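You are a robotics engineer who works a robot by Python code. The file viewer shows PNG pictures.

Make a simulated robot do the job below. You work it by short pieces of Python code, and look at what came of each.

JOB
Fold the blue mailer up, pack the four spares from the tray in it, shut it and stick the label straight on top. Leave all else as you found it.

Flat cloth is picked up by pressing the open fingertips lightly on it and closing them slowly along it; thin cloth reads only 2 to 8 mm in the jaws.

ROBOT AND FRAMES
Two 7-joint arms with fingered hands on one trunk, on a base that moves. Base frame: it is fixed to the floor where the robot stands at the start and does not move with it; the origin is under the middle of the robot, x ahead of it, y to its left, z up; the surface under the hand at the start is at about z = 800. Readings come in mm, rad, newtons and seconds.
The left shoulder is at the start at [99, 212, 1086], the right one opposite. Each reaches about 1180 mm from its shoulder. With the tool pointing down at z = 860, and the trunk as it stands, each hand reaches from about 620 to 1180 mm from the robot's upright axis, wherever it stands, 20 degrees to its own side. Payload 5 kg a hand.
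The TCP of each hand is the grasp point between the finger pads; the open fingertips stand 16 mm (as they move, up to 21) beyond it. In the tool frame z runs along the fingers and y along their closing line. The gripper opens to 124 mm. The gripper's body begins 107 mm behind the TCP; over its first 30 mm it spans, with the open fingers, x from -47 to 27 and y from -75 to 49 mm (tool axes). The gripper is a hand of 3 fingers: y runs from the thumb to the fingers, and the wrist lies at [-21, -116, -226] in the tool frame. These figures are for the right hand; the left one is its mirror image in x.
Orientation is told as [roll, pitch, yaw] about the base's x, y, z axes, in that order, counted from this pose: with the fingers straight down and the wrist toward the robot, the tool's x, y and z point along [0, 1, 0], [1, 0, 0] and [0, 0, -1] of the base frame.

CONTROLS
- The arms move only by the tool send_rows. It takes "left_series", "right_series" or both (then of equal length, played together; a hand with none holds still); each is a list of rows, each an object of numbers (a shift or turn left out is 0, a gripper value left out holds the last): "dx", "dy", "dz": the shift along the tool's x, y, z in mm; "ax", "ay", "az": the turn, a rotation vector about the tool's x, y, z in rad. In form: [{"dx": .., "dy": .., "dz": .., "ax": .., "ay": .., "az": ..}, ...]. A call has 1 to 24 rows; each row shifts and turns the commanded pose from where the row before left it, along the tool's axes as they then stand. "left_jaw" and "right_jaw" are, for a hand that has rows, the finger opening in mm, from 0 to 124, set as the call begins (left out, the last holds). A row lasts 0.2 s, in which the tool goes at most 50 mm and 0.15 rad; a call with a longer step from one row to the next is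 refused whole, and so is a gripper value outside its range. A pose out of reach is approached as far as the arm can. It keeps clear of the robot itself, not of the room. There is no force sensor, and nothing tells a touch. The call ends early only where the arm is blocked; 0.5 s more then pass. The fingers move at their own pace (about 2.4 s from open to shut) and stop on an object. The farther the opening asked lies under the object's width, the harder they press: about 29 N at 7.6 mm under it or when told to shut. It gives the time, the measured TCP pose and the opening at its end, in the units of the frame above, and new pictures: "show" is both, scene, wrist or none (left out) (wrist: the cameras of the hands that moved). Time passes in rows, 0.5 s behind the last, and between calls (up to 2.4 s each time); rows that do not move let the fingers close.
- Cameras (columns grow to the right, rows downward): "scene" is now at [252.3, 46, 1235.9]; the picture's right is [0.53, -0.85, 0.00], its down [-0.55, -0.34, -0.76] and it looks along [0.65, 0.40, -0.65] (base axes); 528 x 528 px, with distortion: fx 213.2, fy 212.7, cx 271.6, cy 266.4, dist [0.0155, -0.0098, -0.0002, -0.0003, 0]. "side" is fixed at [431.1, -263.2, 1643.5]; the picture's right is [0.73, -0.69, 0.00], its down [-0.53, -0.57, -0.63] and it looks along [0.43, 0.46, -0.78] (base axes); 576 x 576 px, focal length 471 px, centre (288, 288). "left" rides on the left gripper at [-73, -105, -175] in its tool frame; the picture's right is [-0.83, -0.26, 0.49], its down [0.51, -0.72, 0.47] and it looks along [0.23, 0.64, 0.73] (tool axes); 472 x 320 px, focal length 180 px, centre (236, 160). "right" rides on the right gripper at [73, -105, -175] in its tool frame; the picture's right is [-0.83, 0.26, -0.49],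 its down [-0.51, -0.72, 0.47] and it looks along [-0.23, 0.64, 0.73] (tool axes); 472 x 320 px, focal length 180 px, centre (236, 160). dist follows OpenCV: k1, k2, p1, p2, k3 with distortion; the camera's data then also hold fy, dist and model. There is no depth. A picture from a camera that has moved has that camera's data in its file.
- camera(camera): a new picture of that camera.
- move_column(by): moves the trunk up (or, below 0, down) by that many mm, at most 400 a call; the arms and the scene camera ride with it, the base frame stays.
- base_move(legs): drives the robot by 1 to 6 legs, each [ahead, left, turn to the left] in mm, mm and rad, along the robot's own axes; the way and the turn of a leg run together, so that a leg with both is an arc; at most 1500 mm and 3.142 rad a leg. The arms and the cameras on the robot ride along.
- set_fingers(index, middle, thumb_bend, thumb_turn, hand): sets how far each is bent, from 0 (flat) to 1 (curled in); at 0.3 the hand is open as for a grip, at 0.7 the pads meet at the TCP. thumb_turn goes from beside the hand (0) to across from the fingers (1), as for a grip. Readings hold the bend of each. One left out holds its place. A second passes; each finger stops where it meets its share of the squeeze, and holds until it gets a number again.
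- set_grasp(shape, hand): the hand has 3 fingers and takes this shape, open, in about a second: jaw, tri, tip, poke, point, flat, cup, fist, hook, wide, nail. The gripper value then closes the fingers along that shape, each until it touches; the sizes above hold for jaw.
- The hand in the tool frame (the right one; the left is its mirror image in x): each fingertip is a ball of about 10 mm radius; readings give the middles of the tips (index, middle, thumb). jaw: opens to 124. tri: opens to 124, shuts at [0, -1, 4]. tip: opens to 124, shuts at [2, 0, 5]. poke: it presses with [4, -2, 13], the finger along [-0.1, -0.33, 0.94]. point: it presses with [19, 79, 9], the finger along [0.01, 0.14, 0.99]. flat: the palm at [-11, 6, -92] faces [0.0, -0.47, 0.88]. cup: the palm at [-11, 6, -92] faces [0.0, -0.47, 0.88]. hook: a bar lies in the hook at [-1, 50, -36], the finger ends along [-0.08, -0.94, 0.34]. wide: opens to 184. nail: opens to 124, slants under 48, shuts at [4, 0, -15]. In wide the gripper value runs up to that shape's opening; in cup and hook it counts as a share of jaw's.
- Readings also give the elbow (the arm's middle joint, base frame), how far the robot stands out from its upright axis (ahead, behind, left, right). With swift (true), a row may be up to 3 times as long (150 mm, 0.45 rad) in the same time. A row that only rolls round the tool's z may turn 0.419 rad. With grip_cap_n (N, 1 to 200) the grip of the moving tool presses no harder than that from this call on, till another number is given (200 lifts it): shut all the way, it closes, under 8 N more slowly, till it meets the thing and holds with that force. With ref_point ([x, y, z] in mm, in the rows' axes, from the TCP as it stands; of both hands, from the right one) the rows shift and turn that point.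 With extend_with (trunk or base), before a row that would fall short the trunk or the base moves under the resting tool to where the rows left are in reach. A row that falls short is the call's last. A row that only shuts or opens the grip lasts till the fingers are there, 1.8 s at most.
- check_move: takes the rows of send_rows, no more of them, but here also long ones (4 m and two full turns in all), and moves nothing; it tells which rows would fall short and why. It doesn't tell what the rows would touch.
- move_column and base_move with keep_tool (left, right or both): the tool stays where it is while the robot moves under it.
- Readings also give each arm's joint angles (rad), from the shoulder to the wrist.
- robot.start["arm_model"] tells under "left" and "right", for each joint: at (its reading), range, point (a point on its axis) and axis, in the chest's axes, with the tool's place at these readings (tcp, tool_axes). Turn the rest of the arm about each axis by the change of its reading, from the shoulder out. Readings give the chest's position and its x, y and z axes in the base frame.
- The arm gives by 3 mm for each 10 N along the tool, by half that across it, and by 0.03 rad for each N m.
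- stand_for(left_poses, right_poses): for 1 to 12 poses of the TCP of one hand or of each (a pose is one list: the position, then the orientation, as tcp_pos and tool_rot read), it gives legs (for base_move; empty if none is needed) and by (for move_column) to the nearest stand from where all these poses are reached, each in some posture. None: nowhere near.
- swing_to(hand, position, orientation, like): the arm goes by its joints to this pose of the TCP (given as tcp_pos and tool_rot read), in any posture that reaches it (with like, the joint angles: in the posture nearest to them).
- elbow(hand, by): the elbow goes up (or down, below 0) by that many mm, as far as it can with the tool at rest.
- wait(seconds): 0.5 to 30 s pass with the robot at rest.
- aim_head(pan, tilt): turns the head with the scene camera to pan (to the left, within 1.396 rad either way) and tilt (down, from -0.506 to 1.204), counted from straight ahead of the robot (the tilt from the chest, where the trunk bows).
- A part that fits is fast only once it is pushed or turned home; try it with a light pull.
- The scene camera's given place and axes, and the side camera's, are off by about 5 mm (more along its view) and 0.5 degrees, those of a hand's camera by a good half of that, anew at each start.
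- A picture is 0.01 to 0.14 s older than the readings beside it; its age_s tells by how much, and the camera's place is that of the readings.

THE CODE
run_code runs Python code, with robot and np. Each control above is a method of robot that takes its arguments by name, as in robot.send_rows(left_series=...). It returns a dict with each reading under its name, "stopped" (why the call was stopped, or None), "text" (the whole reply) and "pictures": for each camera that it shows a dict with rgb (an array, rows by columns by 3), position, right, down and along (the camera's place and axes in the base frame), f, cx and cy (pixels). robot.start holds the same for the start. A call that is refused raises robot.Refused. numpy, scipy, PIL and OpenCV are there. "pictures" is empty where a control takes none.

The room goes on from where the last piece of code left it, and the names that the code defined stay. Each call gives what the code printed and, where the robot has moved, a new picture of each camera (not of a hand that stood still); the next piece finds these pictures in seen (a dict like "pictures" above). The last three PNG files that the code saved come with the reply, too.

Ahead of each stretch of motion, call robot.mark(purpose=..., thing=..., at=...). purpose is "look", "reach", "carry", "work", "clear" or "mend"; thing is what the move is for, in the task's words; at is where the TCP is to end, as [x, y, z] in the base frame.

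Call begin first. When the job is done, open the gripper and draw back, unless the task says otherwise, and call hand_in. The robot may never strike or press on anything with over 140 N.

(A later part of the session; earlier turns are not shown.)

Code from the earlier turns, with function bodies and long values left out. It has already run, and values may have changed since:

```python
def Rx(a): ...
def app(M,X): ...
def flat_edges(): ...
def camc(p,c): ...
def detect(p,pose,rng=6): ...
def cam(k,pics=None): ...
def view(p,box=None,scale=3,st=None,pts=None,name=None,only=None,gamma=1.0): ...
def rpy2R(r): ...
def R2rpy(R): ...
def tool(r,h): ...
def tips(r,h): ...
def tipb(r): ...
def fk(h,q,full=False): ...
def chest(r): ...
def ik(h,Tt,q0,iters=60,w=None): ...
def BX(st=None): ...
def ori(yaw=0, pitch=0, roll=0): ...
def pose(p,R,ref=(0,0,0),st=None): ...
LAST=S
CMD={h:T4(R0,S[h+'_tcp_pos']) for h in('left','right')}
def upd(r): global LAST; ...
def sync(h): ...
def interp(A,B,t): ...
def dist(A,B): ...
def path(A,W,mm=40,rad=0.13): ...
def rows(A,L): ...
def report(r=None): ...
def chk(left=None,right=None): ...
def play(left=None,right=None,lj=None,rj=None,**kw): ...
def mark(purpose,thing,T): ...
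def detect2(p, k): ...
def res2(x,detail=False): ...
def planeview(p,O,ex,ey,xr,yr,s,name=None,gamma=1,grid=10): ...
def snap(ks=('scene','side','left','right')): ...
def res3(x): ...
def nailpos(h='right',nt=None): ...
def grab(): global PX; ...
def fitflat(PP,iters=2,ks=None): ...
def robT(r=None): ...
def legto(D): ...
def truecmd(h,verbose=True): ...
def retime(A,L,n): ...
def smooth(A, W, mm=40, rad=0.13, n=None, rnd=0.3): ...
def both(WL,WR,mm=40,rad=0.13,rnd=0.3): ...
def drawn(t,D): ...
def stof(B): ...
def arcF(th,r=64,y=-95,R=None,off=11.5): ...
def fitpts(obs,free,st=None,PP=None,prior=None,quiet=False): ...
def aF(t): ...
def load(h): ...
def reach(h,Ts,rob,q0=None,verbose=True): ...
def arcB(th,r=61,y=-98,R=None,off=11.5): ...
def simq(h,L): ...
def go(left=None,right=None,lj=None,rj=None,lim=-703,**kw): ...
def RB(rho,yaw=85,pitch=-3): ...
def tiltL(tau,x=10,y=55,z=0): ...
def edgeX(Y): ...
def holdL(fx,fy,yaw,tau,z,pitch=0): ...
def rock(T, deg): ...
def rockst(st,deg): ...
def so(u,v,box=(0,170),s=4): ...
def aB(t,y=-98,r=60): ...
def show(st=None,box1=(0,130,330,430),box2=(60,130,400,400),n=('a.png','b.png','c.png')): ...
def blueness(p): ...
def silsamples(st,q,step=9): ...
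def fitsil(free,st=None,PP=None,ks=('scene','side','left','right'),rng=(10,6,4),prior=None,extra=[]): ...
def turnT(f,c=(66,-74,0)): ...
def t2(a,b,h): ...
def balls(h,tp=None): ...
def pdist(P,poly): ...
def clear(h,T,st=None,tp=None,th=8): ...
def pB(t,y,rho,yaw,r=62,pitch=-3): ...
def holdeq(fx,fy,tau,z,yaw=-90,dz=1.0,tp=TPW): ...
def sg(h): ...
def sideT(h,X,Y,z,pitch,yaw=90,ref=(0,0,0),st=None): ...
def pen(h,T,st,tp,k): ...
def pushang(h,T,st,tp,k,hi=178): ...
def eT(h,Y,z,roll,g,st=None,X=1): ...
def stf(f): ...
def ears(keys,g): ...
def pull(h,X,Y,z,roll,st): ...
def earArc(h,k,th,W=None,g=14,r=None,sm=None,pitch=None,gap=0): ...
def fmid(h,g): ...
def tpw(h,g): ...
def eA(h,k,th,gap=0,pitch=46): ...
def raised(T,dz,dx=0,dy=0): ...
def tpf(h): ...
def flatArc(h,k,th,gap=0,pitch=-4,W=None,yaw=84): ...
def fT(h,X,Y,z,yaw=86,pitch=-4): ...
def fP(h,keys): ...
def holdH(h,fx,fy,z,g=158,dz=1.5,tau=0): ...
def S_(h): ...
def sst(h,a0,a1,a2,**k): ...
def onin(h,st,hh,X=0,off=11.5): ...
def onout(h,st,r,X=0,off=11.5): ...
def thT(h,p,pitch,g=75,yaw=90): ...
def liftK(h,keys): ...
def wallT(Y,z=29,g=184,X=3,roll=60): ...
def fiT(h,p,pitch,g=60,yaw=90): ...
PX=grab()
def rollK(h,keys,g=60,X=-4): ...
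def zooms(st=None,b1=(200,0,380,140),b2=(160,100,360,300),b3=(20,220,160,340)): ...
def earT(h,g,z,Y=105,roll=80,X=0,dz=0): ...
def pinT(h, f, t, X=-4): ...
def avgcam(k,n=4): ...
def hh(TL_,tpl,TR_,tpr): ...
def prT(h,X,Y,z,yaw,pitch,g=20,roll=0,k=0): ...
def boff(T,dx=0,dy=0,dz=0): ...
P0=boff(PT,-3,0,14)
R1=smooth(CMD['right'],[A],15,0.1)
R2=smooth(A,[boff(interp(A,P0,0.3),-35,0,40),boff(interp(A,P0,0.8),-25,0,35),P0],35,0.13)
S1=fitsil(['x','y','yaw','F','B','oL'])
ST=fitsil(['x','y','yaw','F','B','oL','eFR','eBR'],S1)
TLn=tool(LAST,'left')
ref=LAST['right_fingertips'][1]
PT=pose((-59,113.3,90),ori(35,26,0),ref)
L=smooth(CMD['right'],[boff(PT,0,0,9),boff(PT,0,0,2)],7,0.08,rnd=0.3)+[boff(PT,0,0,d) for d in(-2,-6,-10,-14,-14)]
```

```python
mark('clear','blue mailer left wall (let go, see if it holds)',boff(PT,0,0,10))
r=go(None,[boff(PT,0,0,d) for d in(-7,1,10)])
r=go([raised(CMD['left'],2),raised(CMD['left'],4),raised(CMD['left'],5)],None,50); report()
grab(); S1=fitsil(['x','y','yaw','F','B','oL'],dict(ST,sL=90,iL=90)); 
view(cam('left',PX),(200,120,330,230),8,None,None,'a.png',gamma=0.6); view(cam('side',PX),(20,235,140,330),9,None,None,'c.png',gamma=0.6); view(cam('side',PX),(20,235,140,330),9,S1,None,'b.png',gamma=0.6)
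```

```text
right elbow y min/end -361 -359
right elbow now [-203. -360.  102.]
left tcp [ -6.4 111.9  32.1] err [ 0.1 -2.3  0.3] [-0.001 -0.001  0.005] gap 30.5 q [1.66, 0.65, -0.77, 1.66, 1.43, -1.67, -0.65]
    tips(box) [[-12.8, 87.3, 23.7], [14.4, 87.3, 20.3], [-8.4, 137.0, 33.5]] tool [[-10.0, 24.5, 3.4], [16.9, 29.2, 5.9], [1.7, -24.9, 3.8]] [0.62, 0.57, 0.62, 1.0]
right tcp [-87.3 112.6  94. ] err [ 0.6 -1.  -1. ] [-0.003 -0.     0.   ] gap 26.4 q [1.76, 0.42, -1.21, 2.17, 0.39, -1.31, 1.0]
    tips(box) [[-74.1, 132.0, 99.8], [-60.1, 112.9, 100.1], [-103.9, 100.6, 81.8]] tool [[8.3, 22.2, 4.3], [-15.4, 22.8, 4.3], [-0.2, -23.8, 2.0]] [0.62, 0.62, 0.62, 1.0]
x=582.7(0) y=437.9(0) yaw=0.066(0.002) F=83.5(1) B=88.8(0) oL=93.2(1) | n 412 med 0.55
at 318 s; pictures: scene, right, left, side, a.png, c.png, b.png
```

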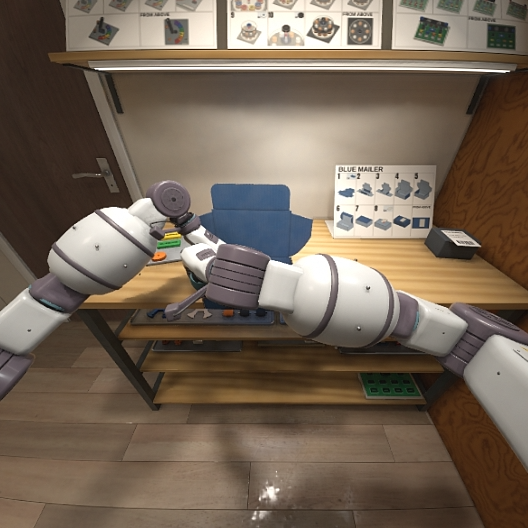

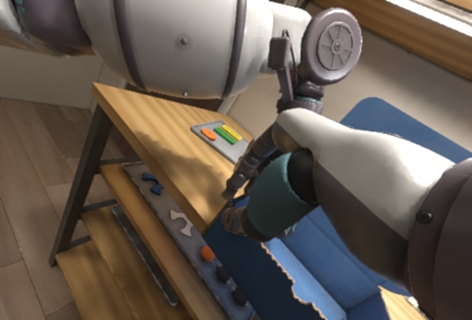

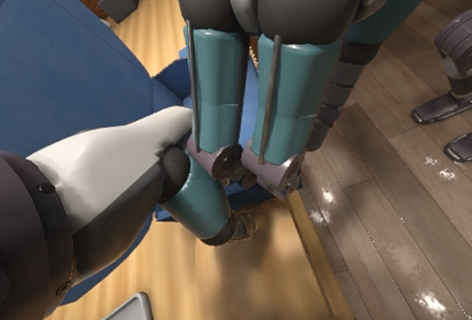

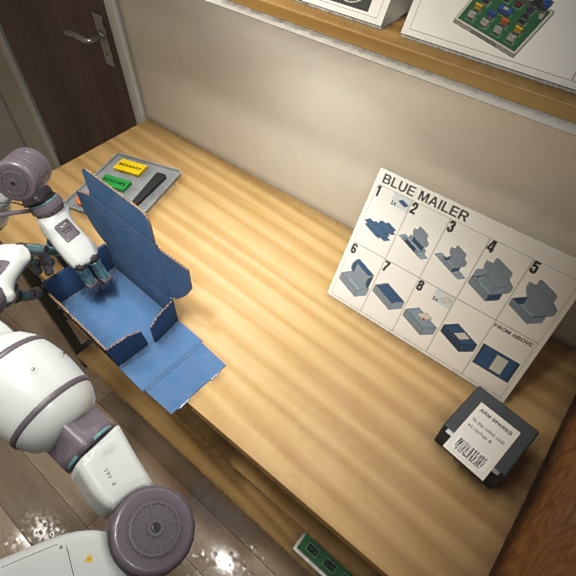

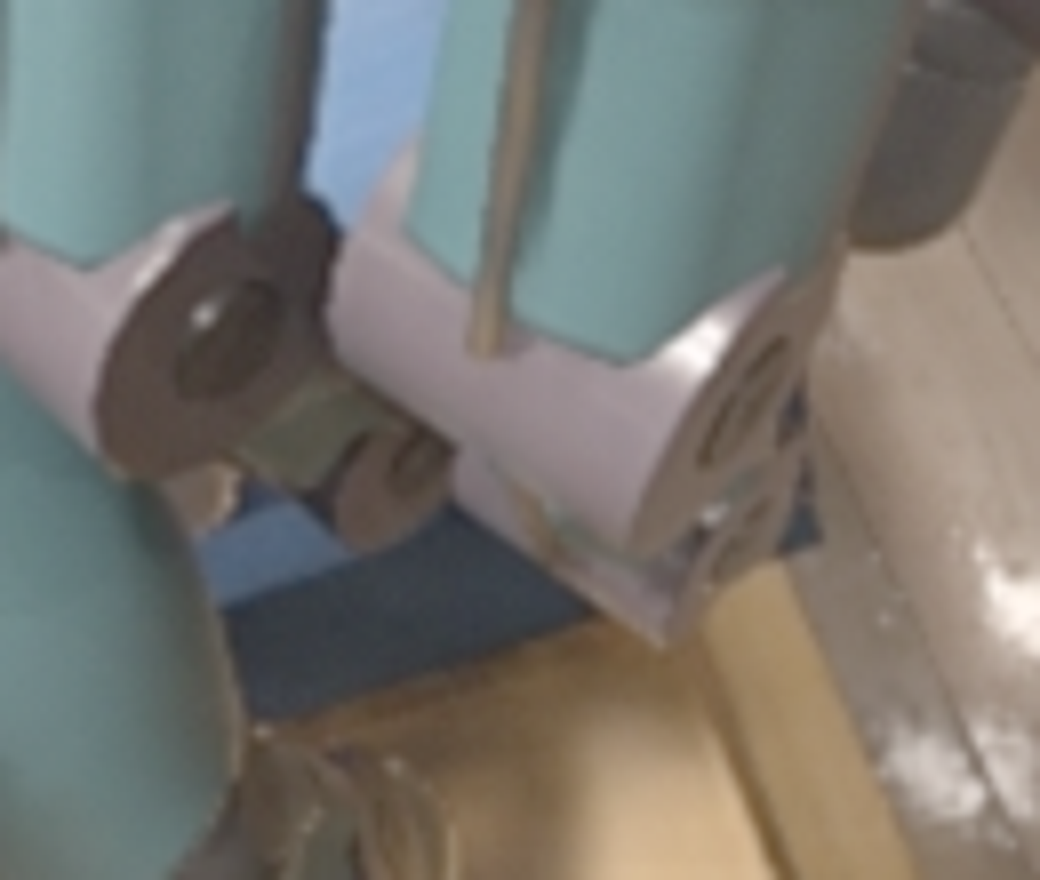

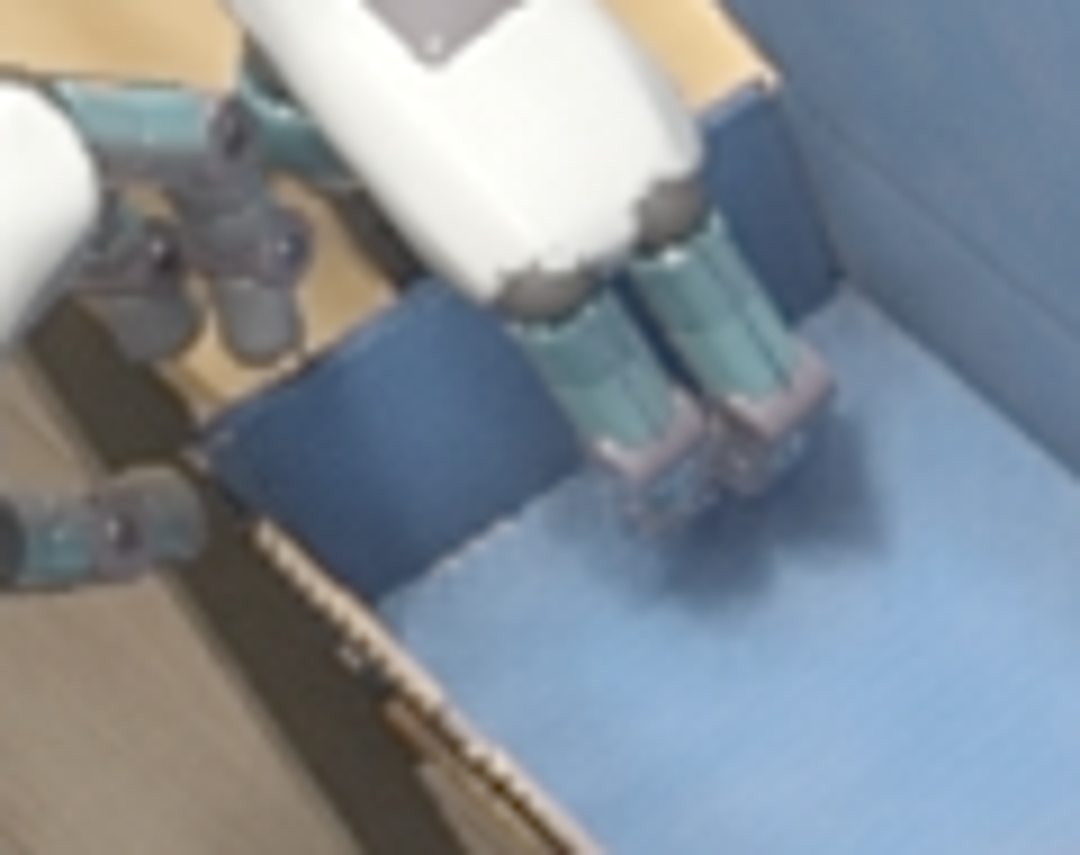

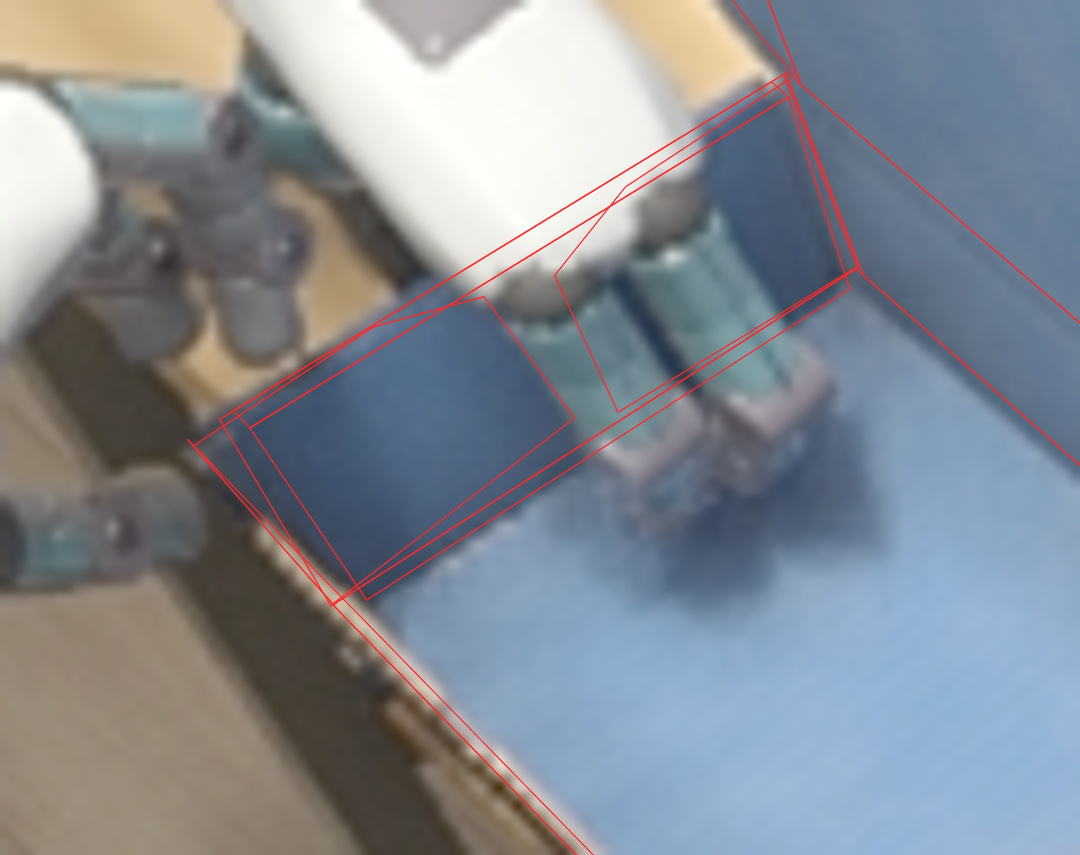

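```python
ST=dict(S1); ST.update(oL=90.5,sL=89,iL=89); Bi=np.linalg.inv(BX())
print([round(edgeX(y)) for y in(116,0,-116,-267,-500)])
HL=fiT('left',(4,28,-1.0),-4,108); print('HL',np.round(app(Bi@HL,tpw('left',108))).tolist(),clear('left',raised(HL,14),tp=tpw('left',108),th=14))
G=30; tpr=tpw('right',G)
LK=[((0,0,0),62,-51,51),((20,2,1),62,-50,52),((45,6,3),60,-44,54),((70,10,5),56,-32,55),((88,14,7),50,-18,55),((91,28,10),43,-8,55),((91,41,11),36,-4,53)]
KR=[thT('right',onin('right',sst('right',*a),h_,X),p,G) for a,h_,X,p in LK]
I1=thT('right',(-51,-265,-16),51,G); I0=thT('right',(-53,-312,-16),51,G); Ia=thT('right',(-75,-325,60),48,G,80)
for T,a in zip([Ia,I0,I1]+KR,[(0,0,0)]*3+[k[0] for k in LK]):
    print(a,np.round(app(Bi@T,tpr)).tolist(),clear('right',T,sst('right',*a),tpr,th=12),hh(raised(HL,14),tpw('left',108),T,tpr))
A=boff(CMD['right'],-30,-15,25)
RA=smooth(CMD['right'],[A,boff(interp(A,Ia,0.5),-45,0,55),Ia,I0,I1],40,0.13)
for T,o in zip(RA+KR,simq('right',RA+KR)): print(np.round(app(Bi@T,tpr[2])),clear('right',T,tp=tpr,th=10)[:60],np.round(o[3]),np.round(o[0],2),np.round(o[2],2))
```

```text
[-56, -49, -41, -32, -17]
HL [[-8.0, 28.0, -1.0], [16.0, 28.0, -1.0], [0.0, 156.0, 9.0]] base:idxD+11,idxT+0,midD+11,midT+0 oL:thP+7 sL:thP+7 iL:thP+13 bench:idxT+3
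(0, 0, 0) [[-77.0, -290.0, 97.0], [-54.0, -294.0, 97.0], [-75.0, -325.0, 60.0]]  LidxP-RmidT +287
(0, 0, 0) [[-61.0, -280.0, 23.0], [-37.0, -280.0, 23.0], [-53.0, -312.0, -16.0]] iR:idxT+10,midT+10 LidxP-RmidT +274
(0, 0, 0) [[-59.0, -233.0, 23.0], [-35.0, -233.0, 23.0], [-51.0, -265.0, -16.0]] iR:idxT+9,midT+9,thD+3,thT+6 bench:thT+9 LidxP-RmidT +227
(0, 0, 0) [[-60.0, -232.0, 29.0], [-36.0, -232.0, 29.0], [-51.0, -265.0, -10.0]] iR:thD-4,thT+0 bench:thT+9 LidxP-RmidT +226
(20, 2, 1) [[-59.0, -228.0, 84.0], [-35.0, -228.0, 84.0], [-50.0, -259.0, 44.0]] iR:thD+1,thT+0 LidxP-RmidT +218
(45, 6, 3) [[-53.0, -192.0, 144.0], [-29.0, -192.0, 144.0], [-44.0, -222.0, 103.0]] iR:thD+7,thT+0 LidxP-RmidT +195
(70, 10, 5) [[-41.0, -134.0, 176.0], [-17.0, -134.0, 176.0], [-32.0, -163.0, 135.0]] iR:thD+11,thT+0 LidxP-RmidT +158
(88, 14, 7) [[-26.0, -86.0, 177.0], [-2.0, -86.0, 177.0], [-18.0, -115.0, 136.0]] iR:thD+11,thT+0 LidxP-RthT +121
(91, 28, 10) [[-17.0, -67.0, 166.0], [7.0, -67.0, 166.0], [-8.0, -97.0, 125.0]] iR:thD+10,thT+0 LidxP-RthT +99
(91, 41, 11) [[-13.0, -61.0, 154.0], [11.0, -61.0, 154.0], [-4.0, -92.0, 114.0]] iR:thD+9,thT+0 LmidP-RmidT +88
[-130.   81.  100.]  [-204. -372.  111.] [ 1.77  0.45 -1.19  2.25  0.42 -1.36  1.01] 0.26
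[-137.   44.  109.]  [-228. -422.  115.] [ 1.76  0.56 -1.15  2.32  0.48 -1.26  0.97] 0.19
[-140.    6.  115.]  [-261. -475.  122.] [ 1.73  0.69 -1.11  2.37  0.55 -1.11  0.91] 0.15
[-143.  -32.  122.]  [-300. -525.  136.] [ 1.71  0.82 -1.07  2.39  0.64 -0.94  0.84] 0.12
[-145.  -70.  127.]  [-345. -569.  156.] [ 1.7   0.96 -1.06  2.4   0.76 -0.76  0.74] 0.11
[-144. -109.  129.]  [-391. -606.  183.] [ 1.71  1.1  -1.08  2.38  0.93 -0.55  0.58] 0.13
[-138. -147.  124.]  [-431. -632.  215.] [ 1.77  1.22 -1.18  2.34  1.25 -0.35  0.25] 0.18
[-128. -183.  114.]  [-459. -645.  231.] [ 1.81  1.29 -1.26  2.26  1.92 -0.26 -0.46] 0.25
[-115. -217.  101.]  [-479. -648.  209.] [ 1.58  1.31 -1.04  2.17  2.38 -0.38 -0.98] 0.34
[-102. -251.   88.]  [-491. -649.  194.] [ 1.43  1.31 -0.9   2.07  2.6  -0.53 -1.25] 0.26
[ -89. -285.   74.]  [-494. -646.  179.] [ 1.33  1.29 -0.81  1.96  2.72 -0.69 -1.41] 0.15
[ -75. -315.   54.]  [-488. -639.  157.] [ 1.27  1.24 -0.75  1.83  2.76 -0.87 -1.51] 0.11
[ -63. -318.   18.]  [-466. -619.  119.] [ 1.24  1.14 -0.72  1.7   2.73 -1.03 -1.55] 0.14
[ -53. -303.  -15.]  [-441. -593.   83.] [ 1.24  1.03 -0.71  1.6   2.67 -1.14 -1.57] 0.19
[ -51. -265.  -16.] iR:idxT+9,midT+9,thD+3,thT+6 bench:thT+9 [-429. -578.   65.] [ 1.24  0.98 -0.7   1.63  2.61 -1.09 -1.52] 0.25
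[ -51. -265.  -10.] iR:thD-4,thT+0 bench:thT+9 [-429. -576.   62.] [ 1.23  0.97 -0.67  1.64  2.59 -1.09 -1.5 ] 0.27
[ -50. -259.   44.]  [-423. -579.   72.] [ 1.26  0.98 -0.63  1.68  2.59 -1.08 -1.41] 0.27
[ -44. -222.  103.]  [-398. -566.   73.] [ 1.33  0.93 -0.61  1.73  2.56 -1.02 -1.29] 0.3
[ -32. -163.  135.]  [-359. -537.   68.] [ 1.41  0.84 -0.65  1.74  2.48 -0.95 -1.19] 0.38
[ -18. -115.  136.]  [-329. -507.   60.] [ 1.46  0.76 -0.69  1.72  2.41 -0.91 -1.15] 0.45
[ -8. -97. 125.]  [-318. -491.   53.] [ 1.47  0.72 -0.7   1.69  2.39 -0.91 -1.16] 0.48
[ -4. -92. 114.]  [-313. -488.   56.] [ 1.48  0.71 -0.73  1.67  2.35 -0.91 -1.15] 0.51
at 318 s; pictures: none, as the robot has not moved
```

```python
I1=thT('right',(-51,-265,-18),51,G); I0=thT('right',(-53,-310,-18),51,G)
RA=smooth(CMD['right'],[A,boff(interp(A,Ia,0.5),-40,0,45),Ia,I0],40,0.13); print(len(RA))
LA=[CMD['left']]*2+smooth(CMD['left'],[raised(HL,27),raised(HL,14)],n=6)+[raised(HL,d) for d in(10,5,0)]
LA[0]=raised(CMD['left'],3); LA[1]=raised(CMD['left'],6)
for T,TR_ in zip(LA,RA): print(np.round(app(Bi@T,tpw('left',108))).tolist(),clear('left',T,tp=tpw('left',108),th=6),hh(T,tpw('left',108),TR_,tpr))
mark('reach','blue mailer right flap (thumb under its overhang); left hand holds the floor',I0)
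r=go(LA,RA,108,G); report()
grab(); S1=fitsil(['x','y','yaw','F','B','oL','eFR','eBR']); show(S1)
```

```text
14
[[-4.0, 51.0, 18.0], [19.0, 55.0, 18.0], [-18.0, 176.0, 45.0]] base:idxT+4,midT+4 Lpalm-RmidP +26
[[-4.0, 51.0, 21.0], [19.0, 55.0, 21.0], [-18.0, 176.0, 48.0]]  Lpalm-RmidD +48
[[-5.0, 46.0, 17.0], [19.0, 50.0, 17.0], [-14.0, 172.0, 41.0]] base:idxT+3,midT+3 LidxP-RmidT +68
[[-6.0, 42.0, 19.0], [18.0, 44.0, 19.0], [-11.0, 169.0, 40.0]] base:idxT+6,midT+5 LidxP-RmidT +87
[[-6.0, 37.0, 21.0], [18.0, 39.0, 21.0], [-7.0, 165.0, 38.0]]  LidxP-RmidT +109
[[-7.0, 33.0, 23.0], [17.0, 34.0, 23.0], [-4.0, 161.0, 37.0]]  LidxP-RmidT +130
[[-8.0, 29.0, 24.0], [16.0, 29.0, 24.0], [-0.0, 157.0, 34.0]]  LidxP-RmidT +149
[[-8.0, 28.0, 13.0], [16.0, 28.0, 13.0], [0.0, 156.0, 23.0]] base:idxT+0,midT+0 bench:idxT+3 LidxP-RmidT +174
[[-8.0, 28.0, 9.0], [16.0, 28.0, 9.0], [0.0, 156.0, 19.0]] base:idxT-4,midT-4 oL:thP+5 sL:thP+5 bench:idxT-1 LidxP-RmidT +198
[[-8.0, 28.0, 4.0], [16.0, 28.0, 4.0], [0.0, 156.0, 14.0]] base:idxD+2,idxT-10,midD+2,midT-10 oL:thP+3 sL:thP+3 bench:idxT-6 LidxP-RmidT +225
[[-8.0, 28.0, -1.0], [16.0, 28.0, -1.0], [0.0, 156.0, 9.0]] base:idxD-3,idxT-8,midD-3,midT-8 oL:thP-1 sL:thP-1 iL:thP+5 bench:idxT-11 LidxP-RidxT +253
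right elbow y min/end -648 -595
right elbow now [-447. -574.   45.]
left tcp [ 1.2 91.4 20.4] err [ 0.7 -0.2 13.1] [-0.044 -0.016  0.007] gap 110.4 q [1.61, 0.63, -0.72, 1.59, 1.56, -1.61, -0.87]
    tips(box) [[-5.9, 27.9, 13.4], [16.1, 28.8, 13.5], [0.6, 156.1, 17.6]] tool [[-7.7, 63.6, 5.2], [14.3, 62.8, 5.5], [-0.2, -64.6, 4.5]] [0.35, 0.36, 0.34, 0.98]
right tcp [ -50.5 -299.2    4.9] err [ 2.5 -0.3 -0.9] [-0.001  0.    -0.003] gap 30.1 q [1.14, 0.95, -0.52, 1.58, 2.55, -1.21, -1.48]
    tips(box) [[-58.7, -279.6, 21.2], [-35.7, -279.9, 21.7], [-50.2, -313.1, -17.5]] tool [[8.3, 25.0, 4.9], [-14.7, 25.2, 4.4], [-0.3, -26.2, 3.3]] [0.6, 0.6, 0.61, 1.0]
x=585.2(0) y=439.3(0) yaw=0.055(0.002) F=83.1(0) B=89.2(0) oL=93.9(1) eFR=84.8(5) eBR=81.1(2) | n 622 med 0.61
at 322 s; pictures: scene, right, left, side, a.png, b.png, c.png
```

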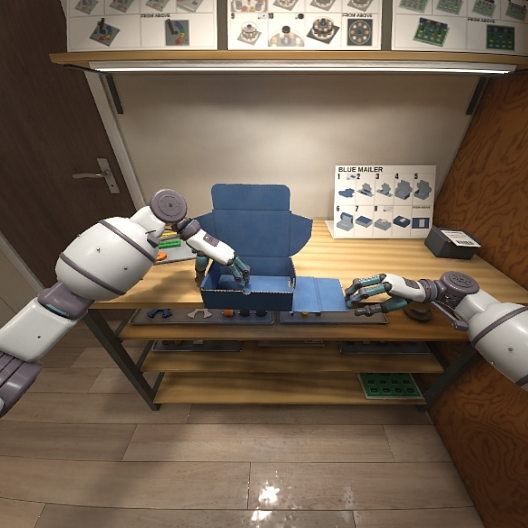

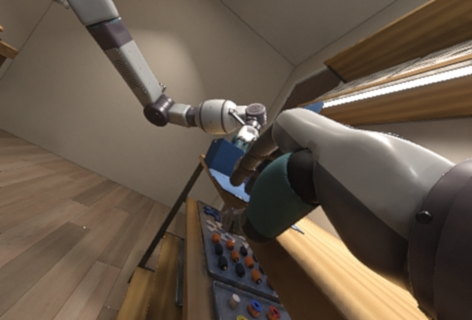

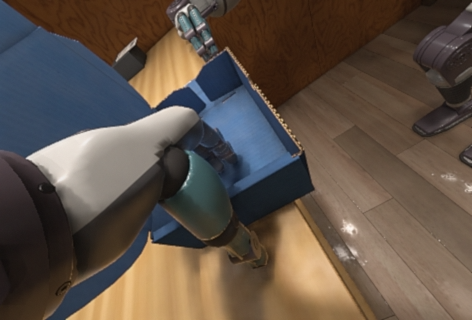

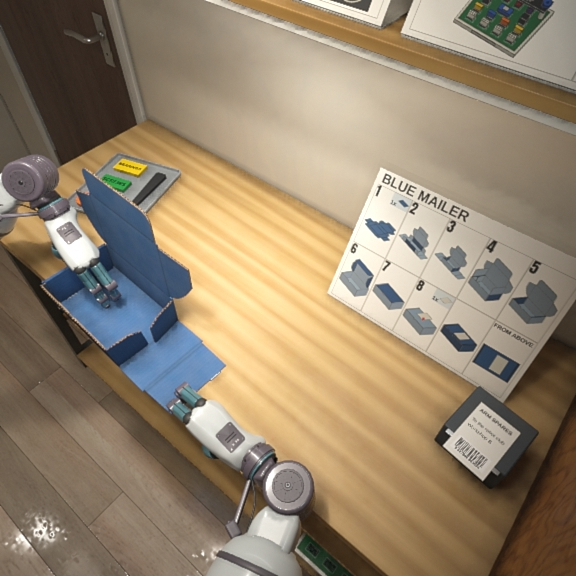

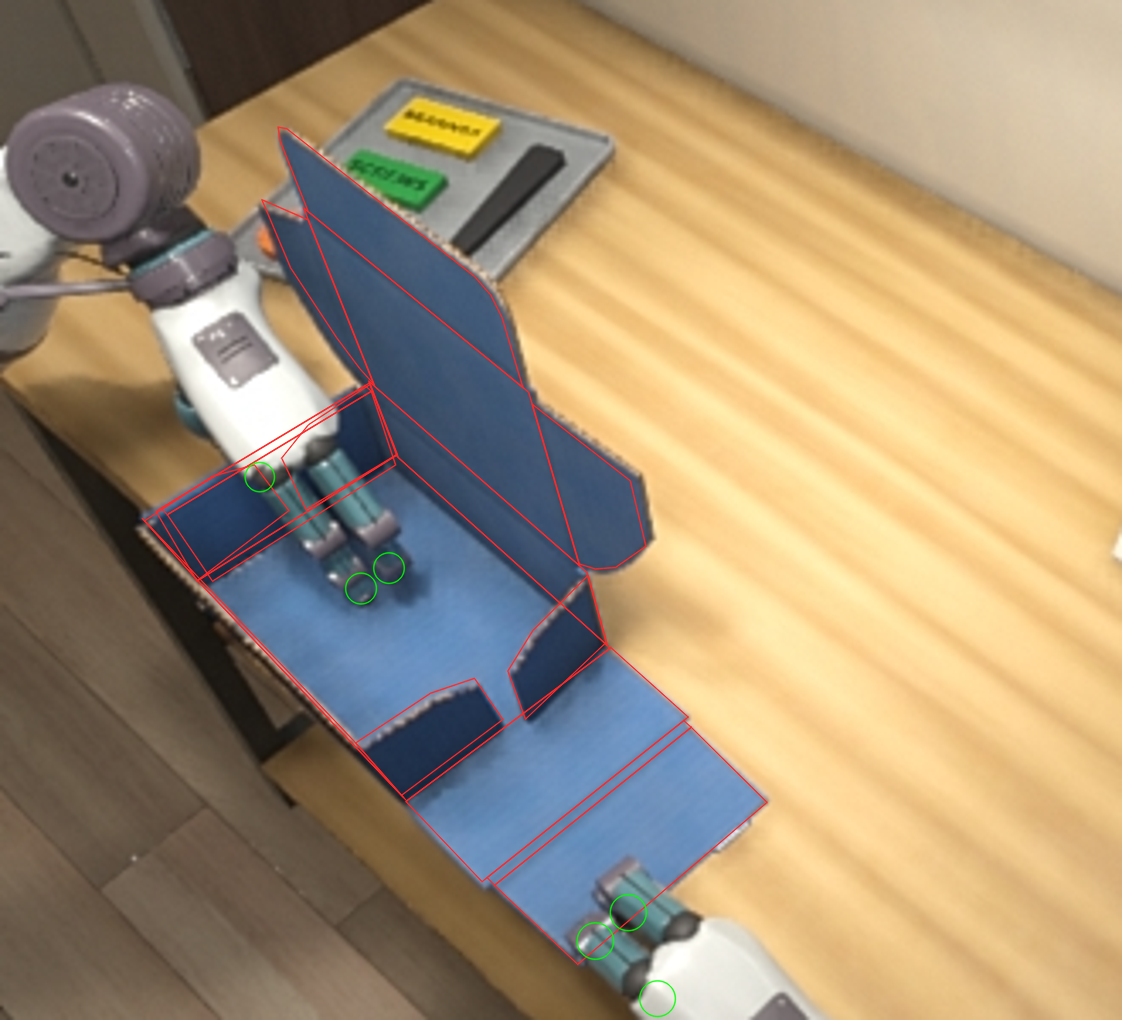

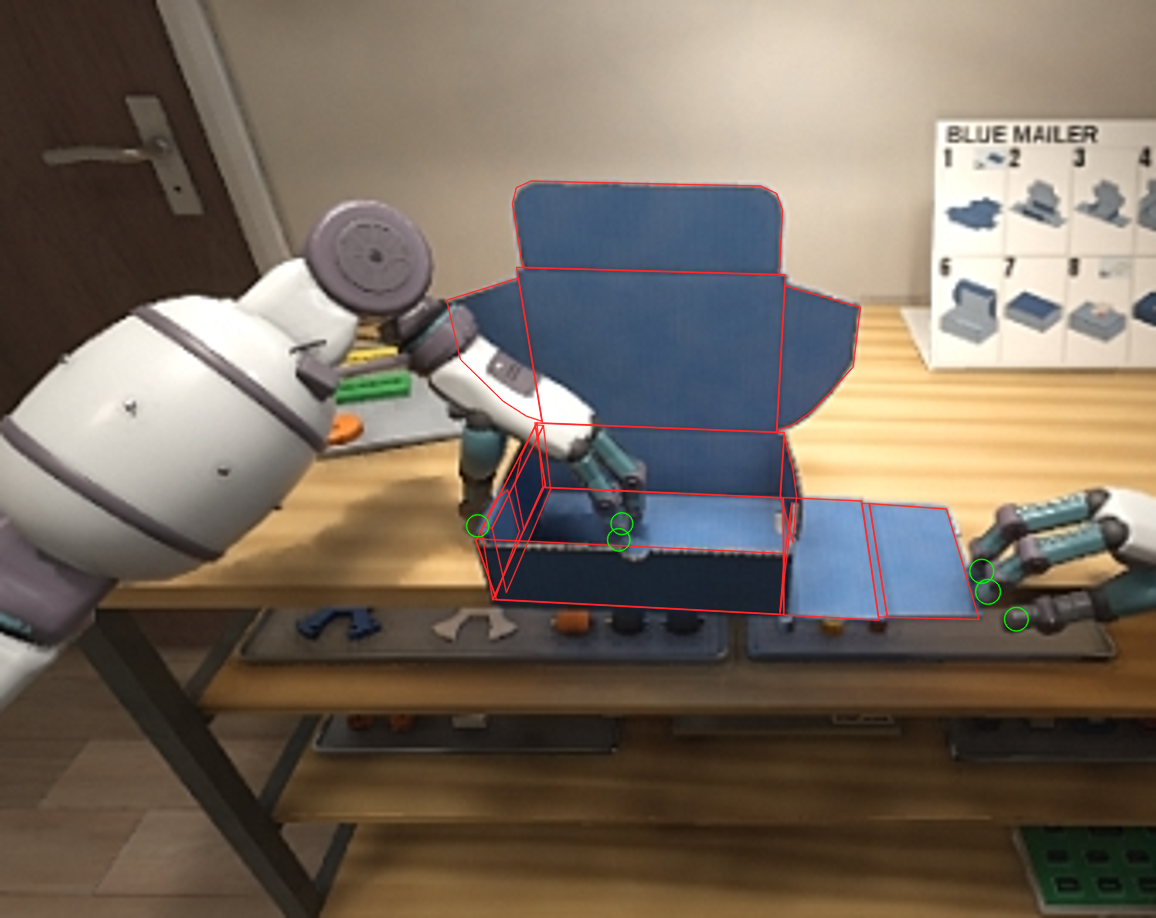

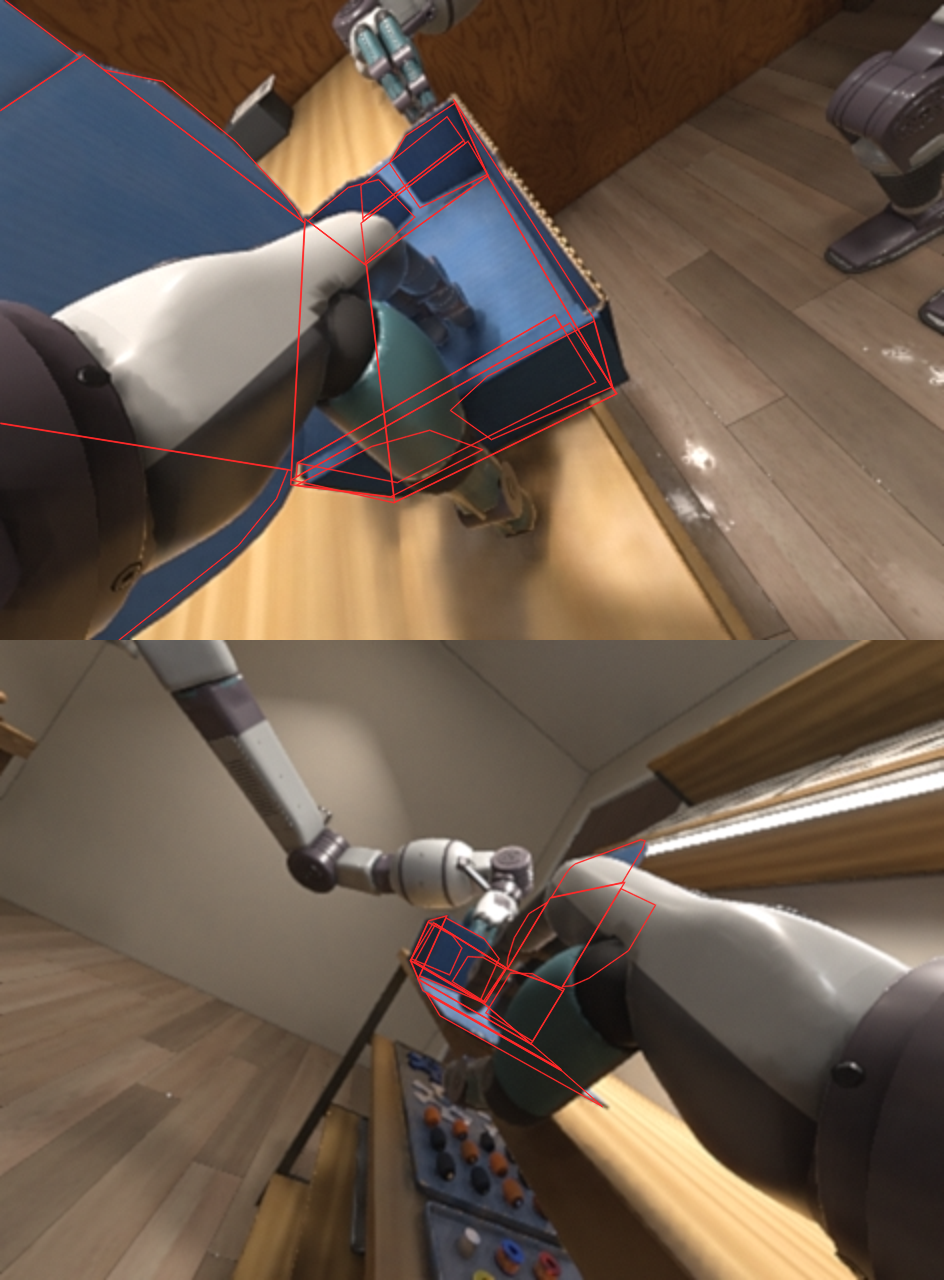

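```python
ST=fitsil(['x','y','yaw','F','B','eFR','eBR'],ks=('scene','side')); Bi=np.linalg.inv(BX())
I1=thT('right',(-51,-265,-18),51,G)
KR=[thT('right',onin('right',sst('right',*a),h_,X),p,G) for a,h_,X,p in LK]
L=smooth(CMD['right'],[I1],20,0.1)+smooth(I1,KR[1:],18,0.08); print(len(L))
mark('work','blue mailer right side wall (fold up and roll over)',KR[-1])
r=go(None,L); report()
grab(); S1=fitsil(['x','y','yaw','F','B','oR','sR'],sst('right',91,38,10,eFR=90,eBR=90),ks=('scene','side','right')); show(S1)
```

```text
x=583.3(0) y=436.9(0) yaw=0.064(0.002) F=87.6(1) B=89.0(0) eFR=83.0(25) eBR=83.8(2) | n 391 med 0.72
19
right elbow y min/end -567 -466
right elbow now [-309. -485.   54.]
left tcp [-0.6 92.7 19.3] err [-0.5  0.2 12. ] [-0.04  -0.013  0.006] gap 110.0 q [1.61, 0.63, -0.72, 1.59, 1.56, -1.61, -0.87]
    tips(box) [[-7.7, 29.3, 12.1], [16.2, 29.0, 14.2], [-1.3, 157.4, 16.7]] tool [[-7.7, 63.6, 5.2], [16.2, 64.0, 3.4], [-0.2, -64.6, 4.5]] [0.35, 0.35, 0.34, 0.98]
right tcp [ -3.9 -80.5 137.6] err [ 0.1  0.9 -0.7] [-0.005 -0.002  0.001] gap 28.4 q [1.48, 0.7, -0.72, 1.66, 2.34, -0.92, -1.14]
    tips(box) [[-12.3, -61.5, 154.5], [10.7, -61.7, 155.0], [-3.9, -91.6, 115.9]] tool [[8.3, 25.0, 4.9], [-14.7, 25.2, 4.4], [0.1, -24.0, 4.3]] [0.6, 0.6, 0.62, 1.0]
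x=585.9(1) y=436.0(0) yaw=0.064(0.002) F=83.3(1) B=88.1(0) oR=91.4(1) sR=42.4(1) | n 456 med 0.72
at 326 s; pictures: scene, right, side, a.png, b.png, c.png
```

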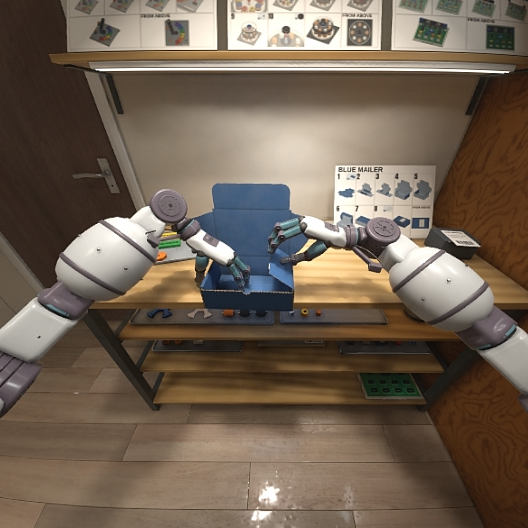

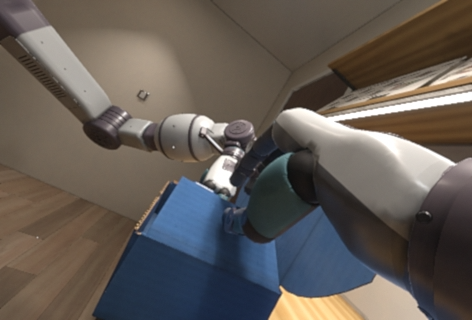

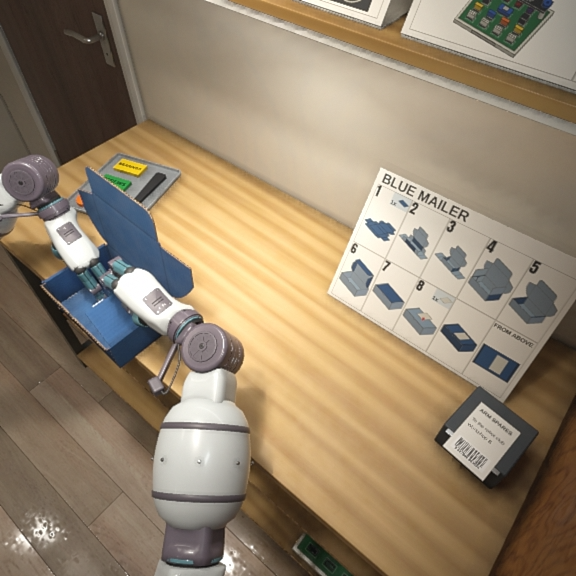

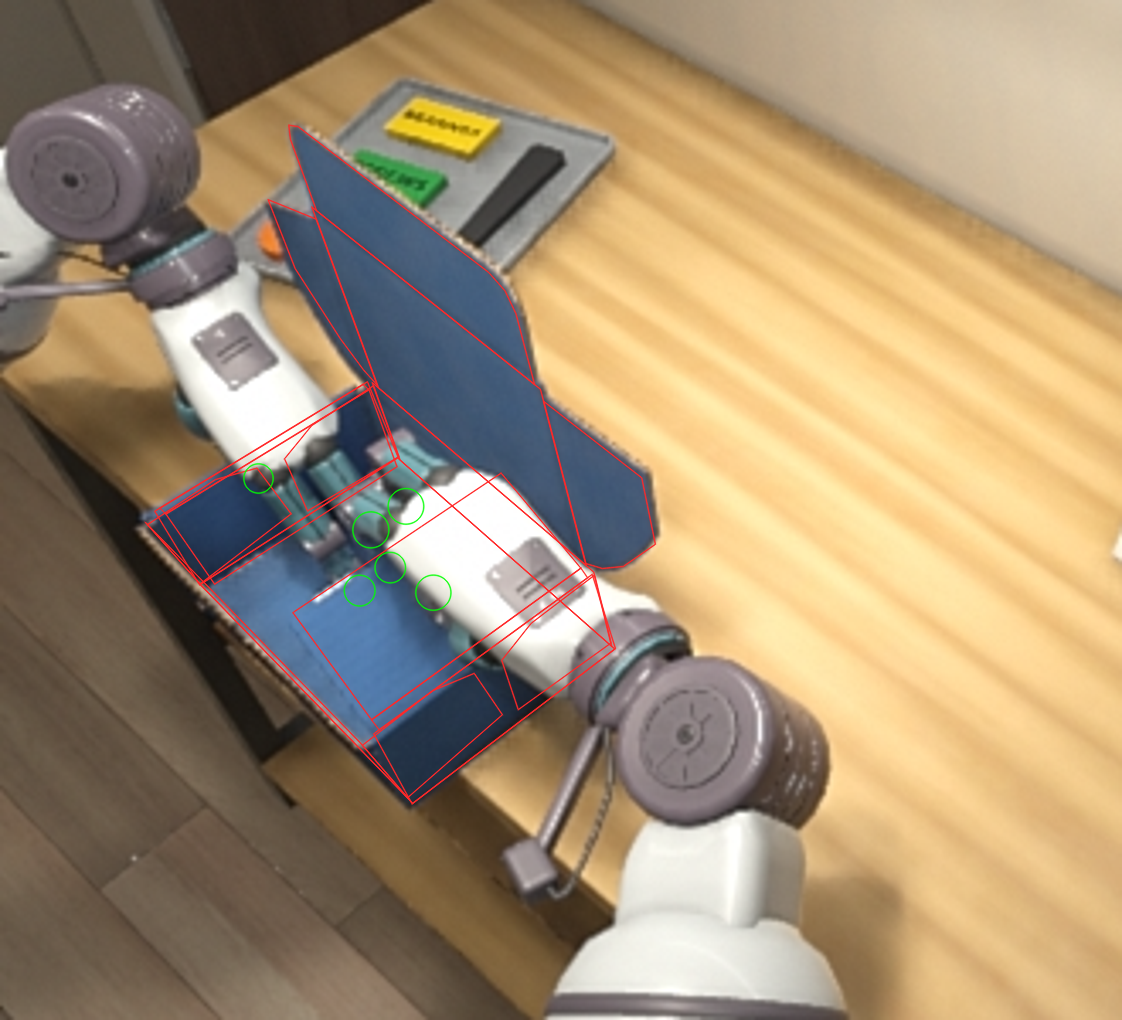

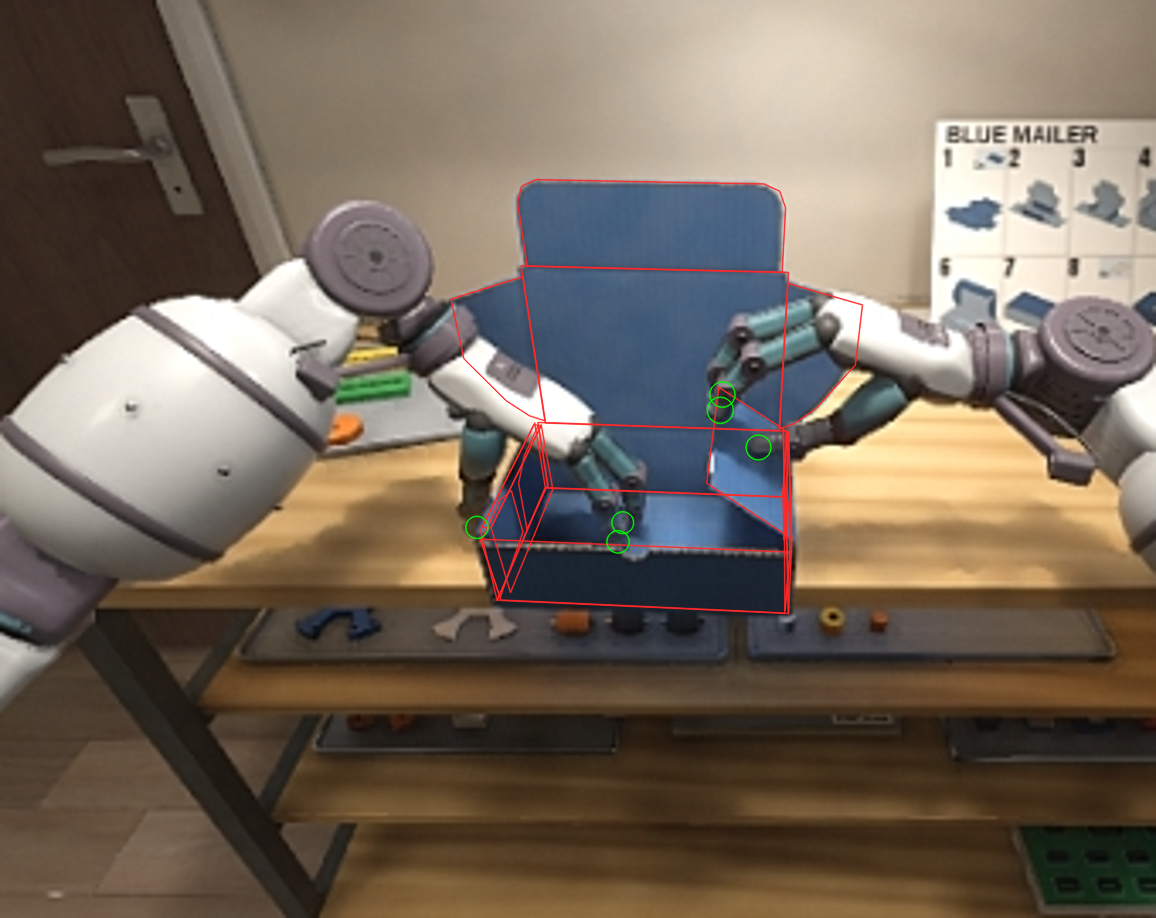

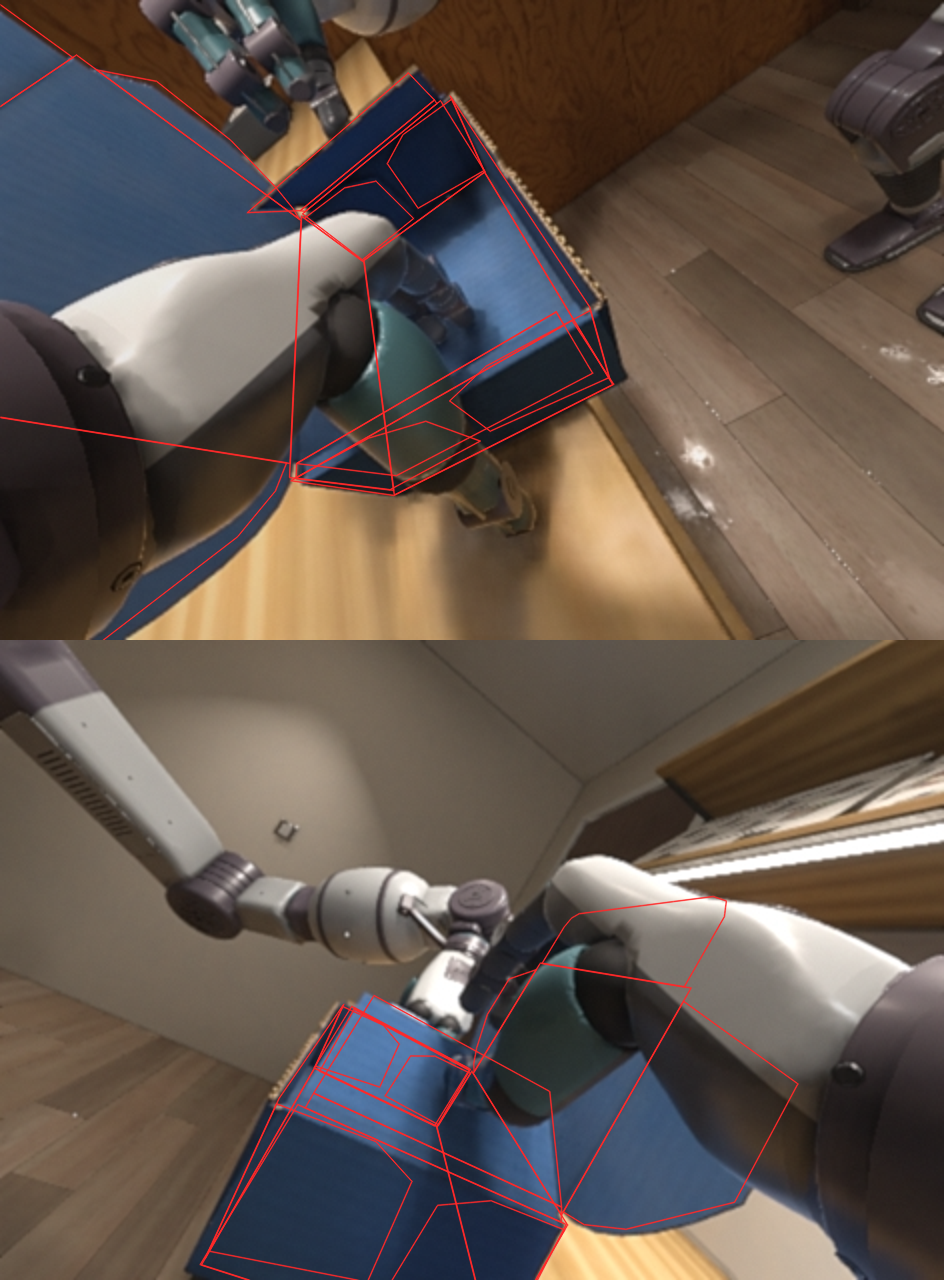

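```python
ST=dict(S1,x=584,y=436.8,F=84,B=88.5); Bi=np.linalg.inv(BX())
def fk_(h,a,hh_,p,g,X=-4): return fiT(h,onin(h,sst(h,*a),hh_,X),p,g)
Ka=[((91,45,12),thT('right',onin('right',sst('right',91,45,12),17,-4),45,G)),((91,50,14),fk_('right',(91,50,14),65,25,G)),((91,54,15),fk_('right',(91,54,15),55,13,G))]
Kb=[(a,fk_('right',a,h_,p,70)) for a,h_,p in[((91,59,17),62,9),((91,70,25),62,9),((91,76,38),63,6),((91,80,54),65,0),((91,82,72),65,-8)]]
TLn=tool(LAST,'left')
for KK,g in((Ka,G),(Kb,70)):
    for a,T in KK: print(a,np.round(app(Bi@T,tpw('right',g))).tolist(),clear('right',T,sst('right',*a),tpw('right',g),th=10),hh(TLn,None,T,tpw('right',g)))
mark('work','blue mailer right inner wall (roll it down)',Ka[-1][1])
L=smooth(CMD['right'],[k[1] for k in Ka],10,0.09,rnd=0.2); print(len(L))
r=go(None,L); report(); grab(); S1=fitsil(['oR','sR'],sst('right',91,54,15),ks=('scene','side','right')); show(S1)
```

```text
(91, 45, 12) [[-13.0, -69.0, 137.0], [11.0, -69.0, 137.0], [-4.0, -105.0, 102.0]] sR:thT+9 iR:thD+10,thT+0 LmidP-RmidT +84
(91, 50, 14) [[-16.0, -59.0, 120.0], [8.0, -59.0, 120.0], [-8.0, -105.0, 100.0]] sR:thT+7 iR:idxD+10,idxT+0,midD+10,midT+0,thT+1 LmidP-RmidT +66
(91, 54, 15) [[-16.0, -65.0, 112.0], [8.0, -65.0, 112.0], [-8.0, -114.0, 101.0]] sR:thT+8 iR:idxD+9,idxT+0,midD+9,midT+0,thT+7 LmidP-RmidT +67
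(91, 59, 17) [[-16.0, -54.0, 107.0], [8.0, -54.0, 107.0], [-8.0, -144.0, 93.0]] iR:idxT+0,midT+0 LmidP-RmidT +55
(91, 70, 25) [[-16.0, -49.0, 85.0], [8.0, -49.0, 85.0], [-8.0, -138.0, 72.0]] oR:thT+8 sR:thT+9 iR:idxT+0,midT+0 LmidP-RmidT +43
(91, 76, 38) [[-16.0, -49.0, 63.0], [8.0, -49.0, 63.0], [-8.0, -140.0, 55.0]] oR:thT+9 iR:idxT+0,midT+0 LmidP-RmidD +35
(91, 80, 54) [[-16.0, -57.0, 41.0], [8.0, -57.0, 41.0], [-8.0, -148.0, 42.0]] iR:idxT+0,midT+0 LmidP-RmidP +29
(91, 82, 72) [[-16.0, -73.0, 25.0], [8.0, -73.0, 25.0], [-8.0, -163.0, 38.0]] iR:idxD+10,idxT+0,midD+10,midT+0 LmidP-RmidP +32
8
right elbow y min/end -504 -490
right elbow now [-249. -487.  187.]
left tcp [-1.5 93.  19.4] err [-0.5  0.3 12.1] [-0.042 -0.013  0.006] gap 110.3 q [1.61, 0.63, -0.72, 1.59, 1.56, -1.61, -0.87]
    tips(box) [[-8.5, 29.5, 12.3], [15.3, 29.2, 14.4], [-2.2, 157.7, 16.7]] tool [[-7.7, 63.6, 5.2], [16.2, 64.0, 3.4], [-0.2, -64.6, 4.5]] [0.35, 0.35, 0.34, 0.98]
right tcp [ -6.3 -90.9 111.9] err [ 1.2 -0.2 -1. ] [-0.002 -0.     0.   ] gap 29.8 q [1.9, 0.73, -1.1, 1.69, 1.89, -1.14, -0.66]
    tips(box) [[-14.5, -65.8, 112.3], [8.4, -65.3, 113.2], [-6.4, -116.3, 101.9]] tool [[8.2, 24.5, 5.2], [-14.7, 25.2, 4.4], [0.1, -27.0, 4.1]] [0.6, 0.6, 0.6, 1.0]
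oR=90.5(1) sR=54.0(25) | n 486 med 0.75
at 328 s; pictures: scene, right, side, a.png, b.png, c.png
```

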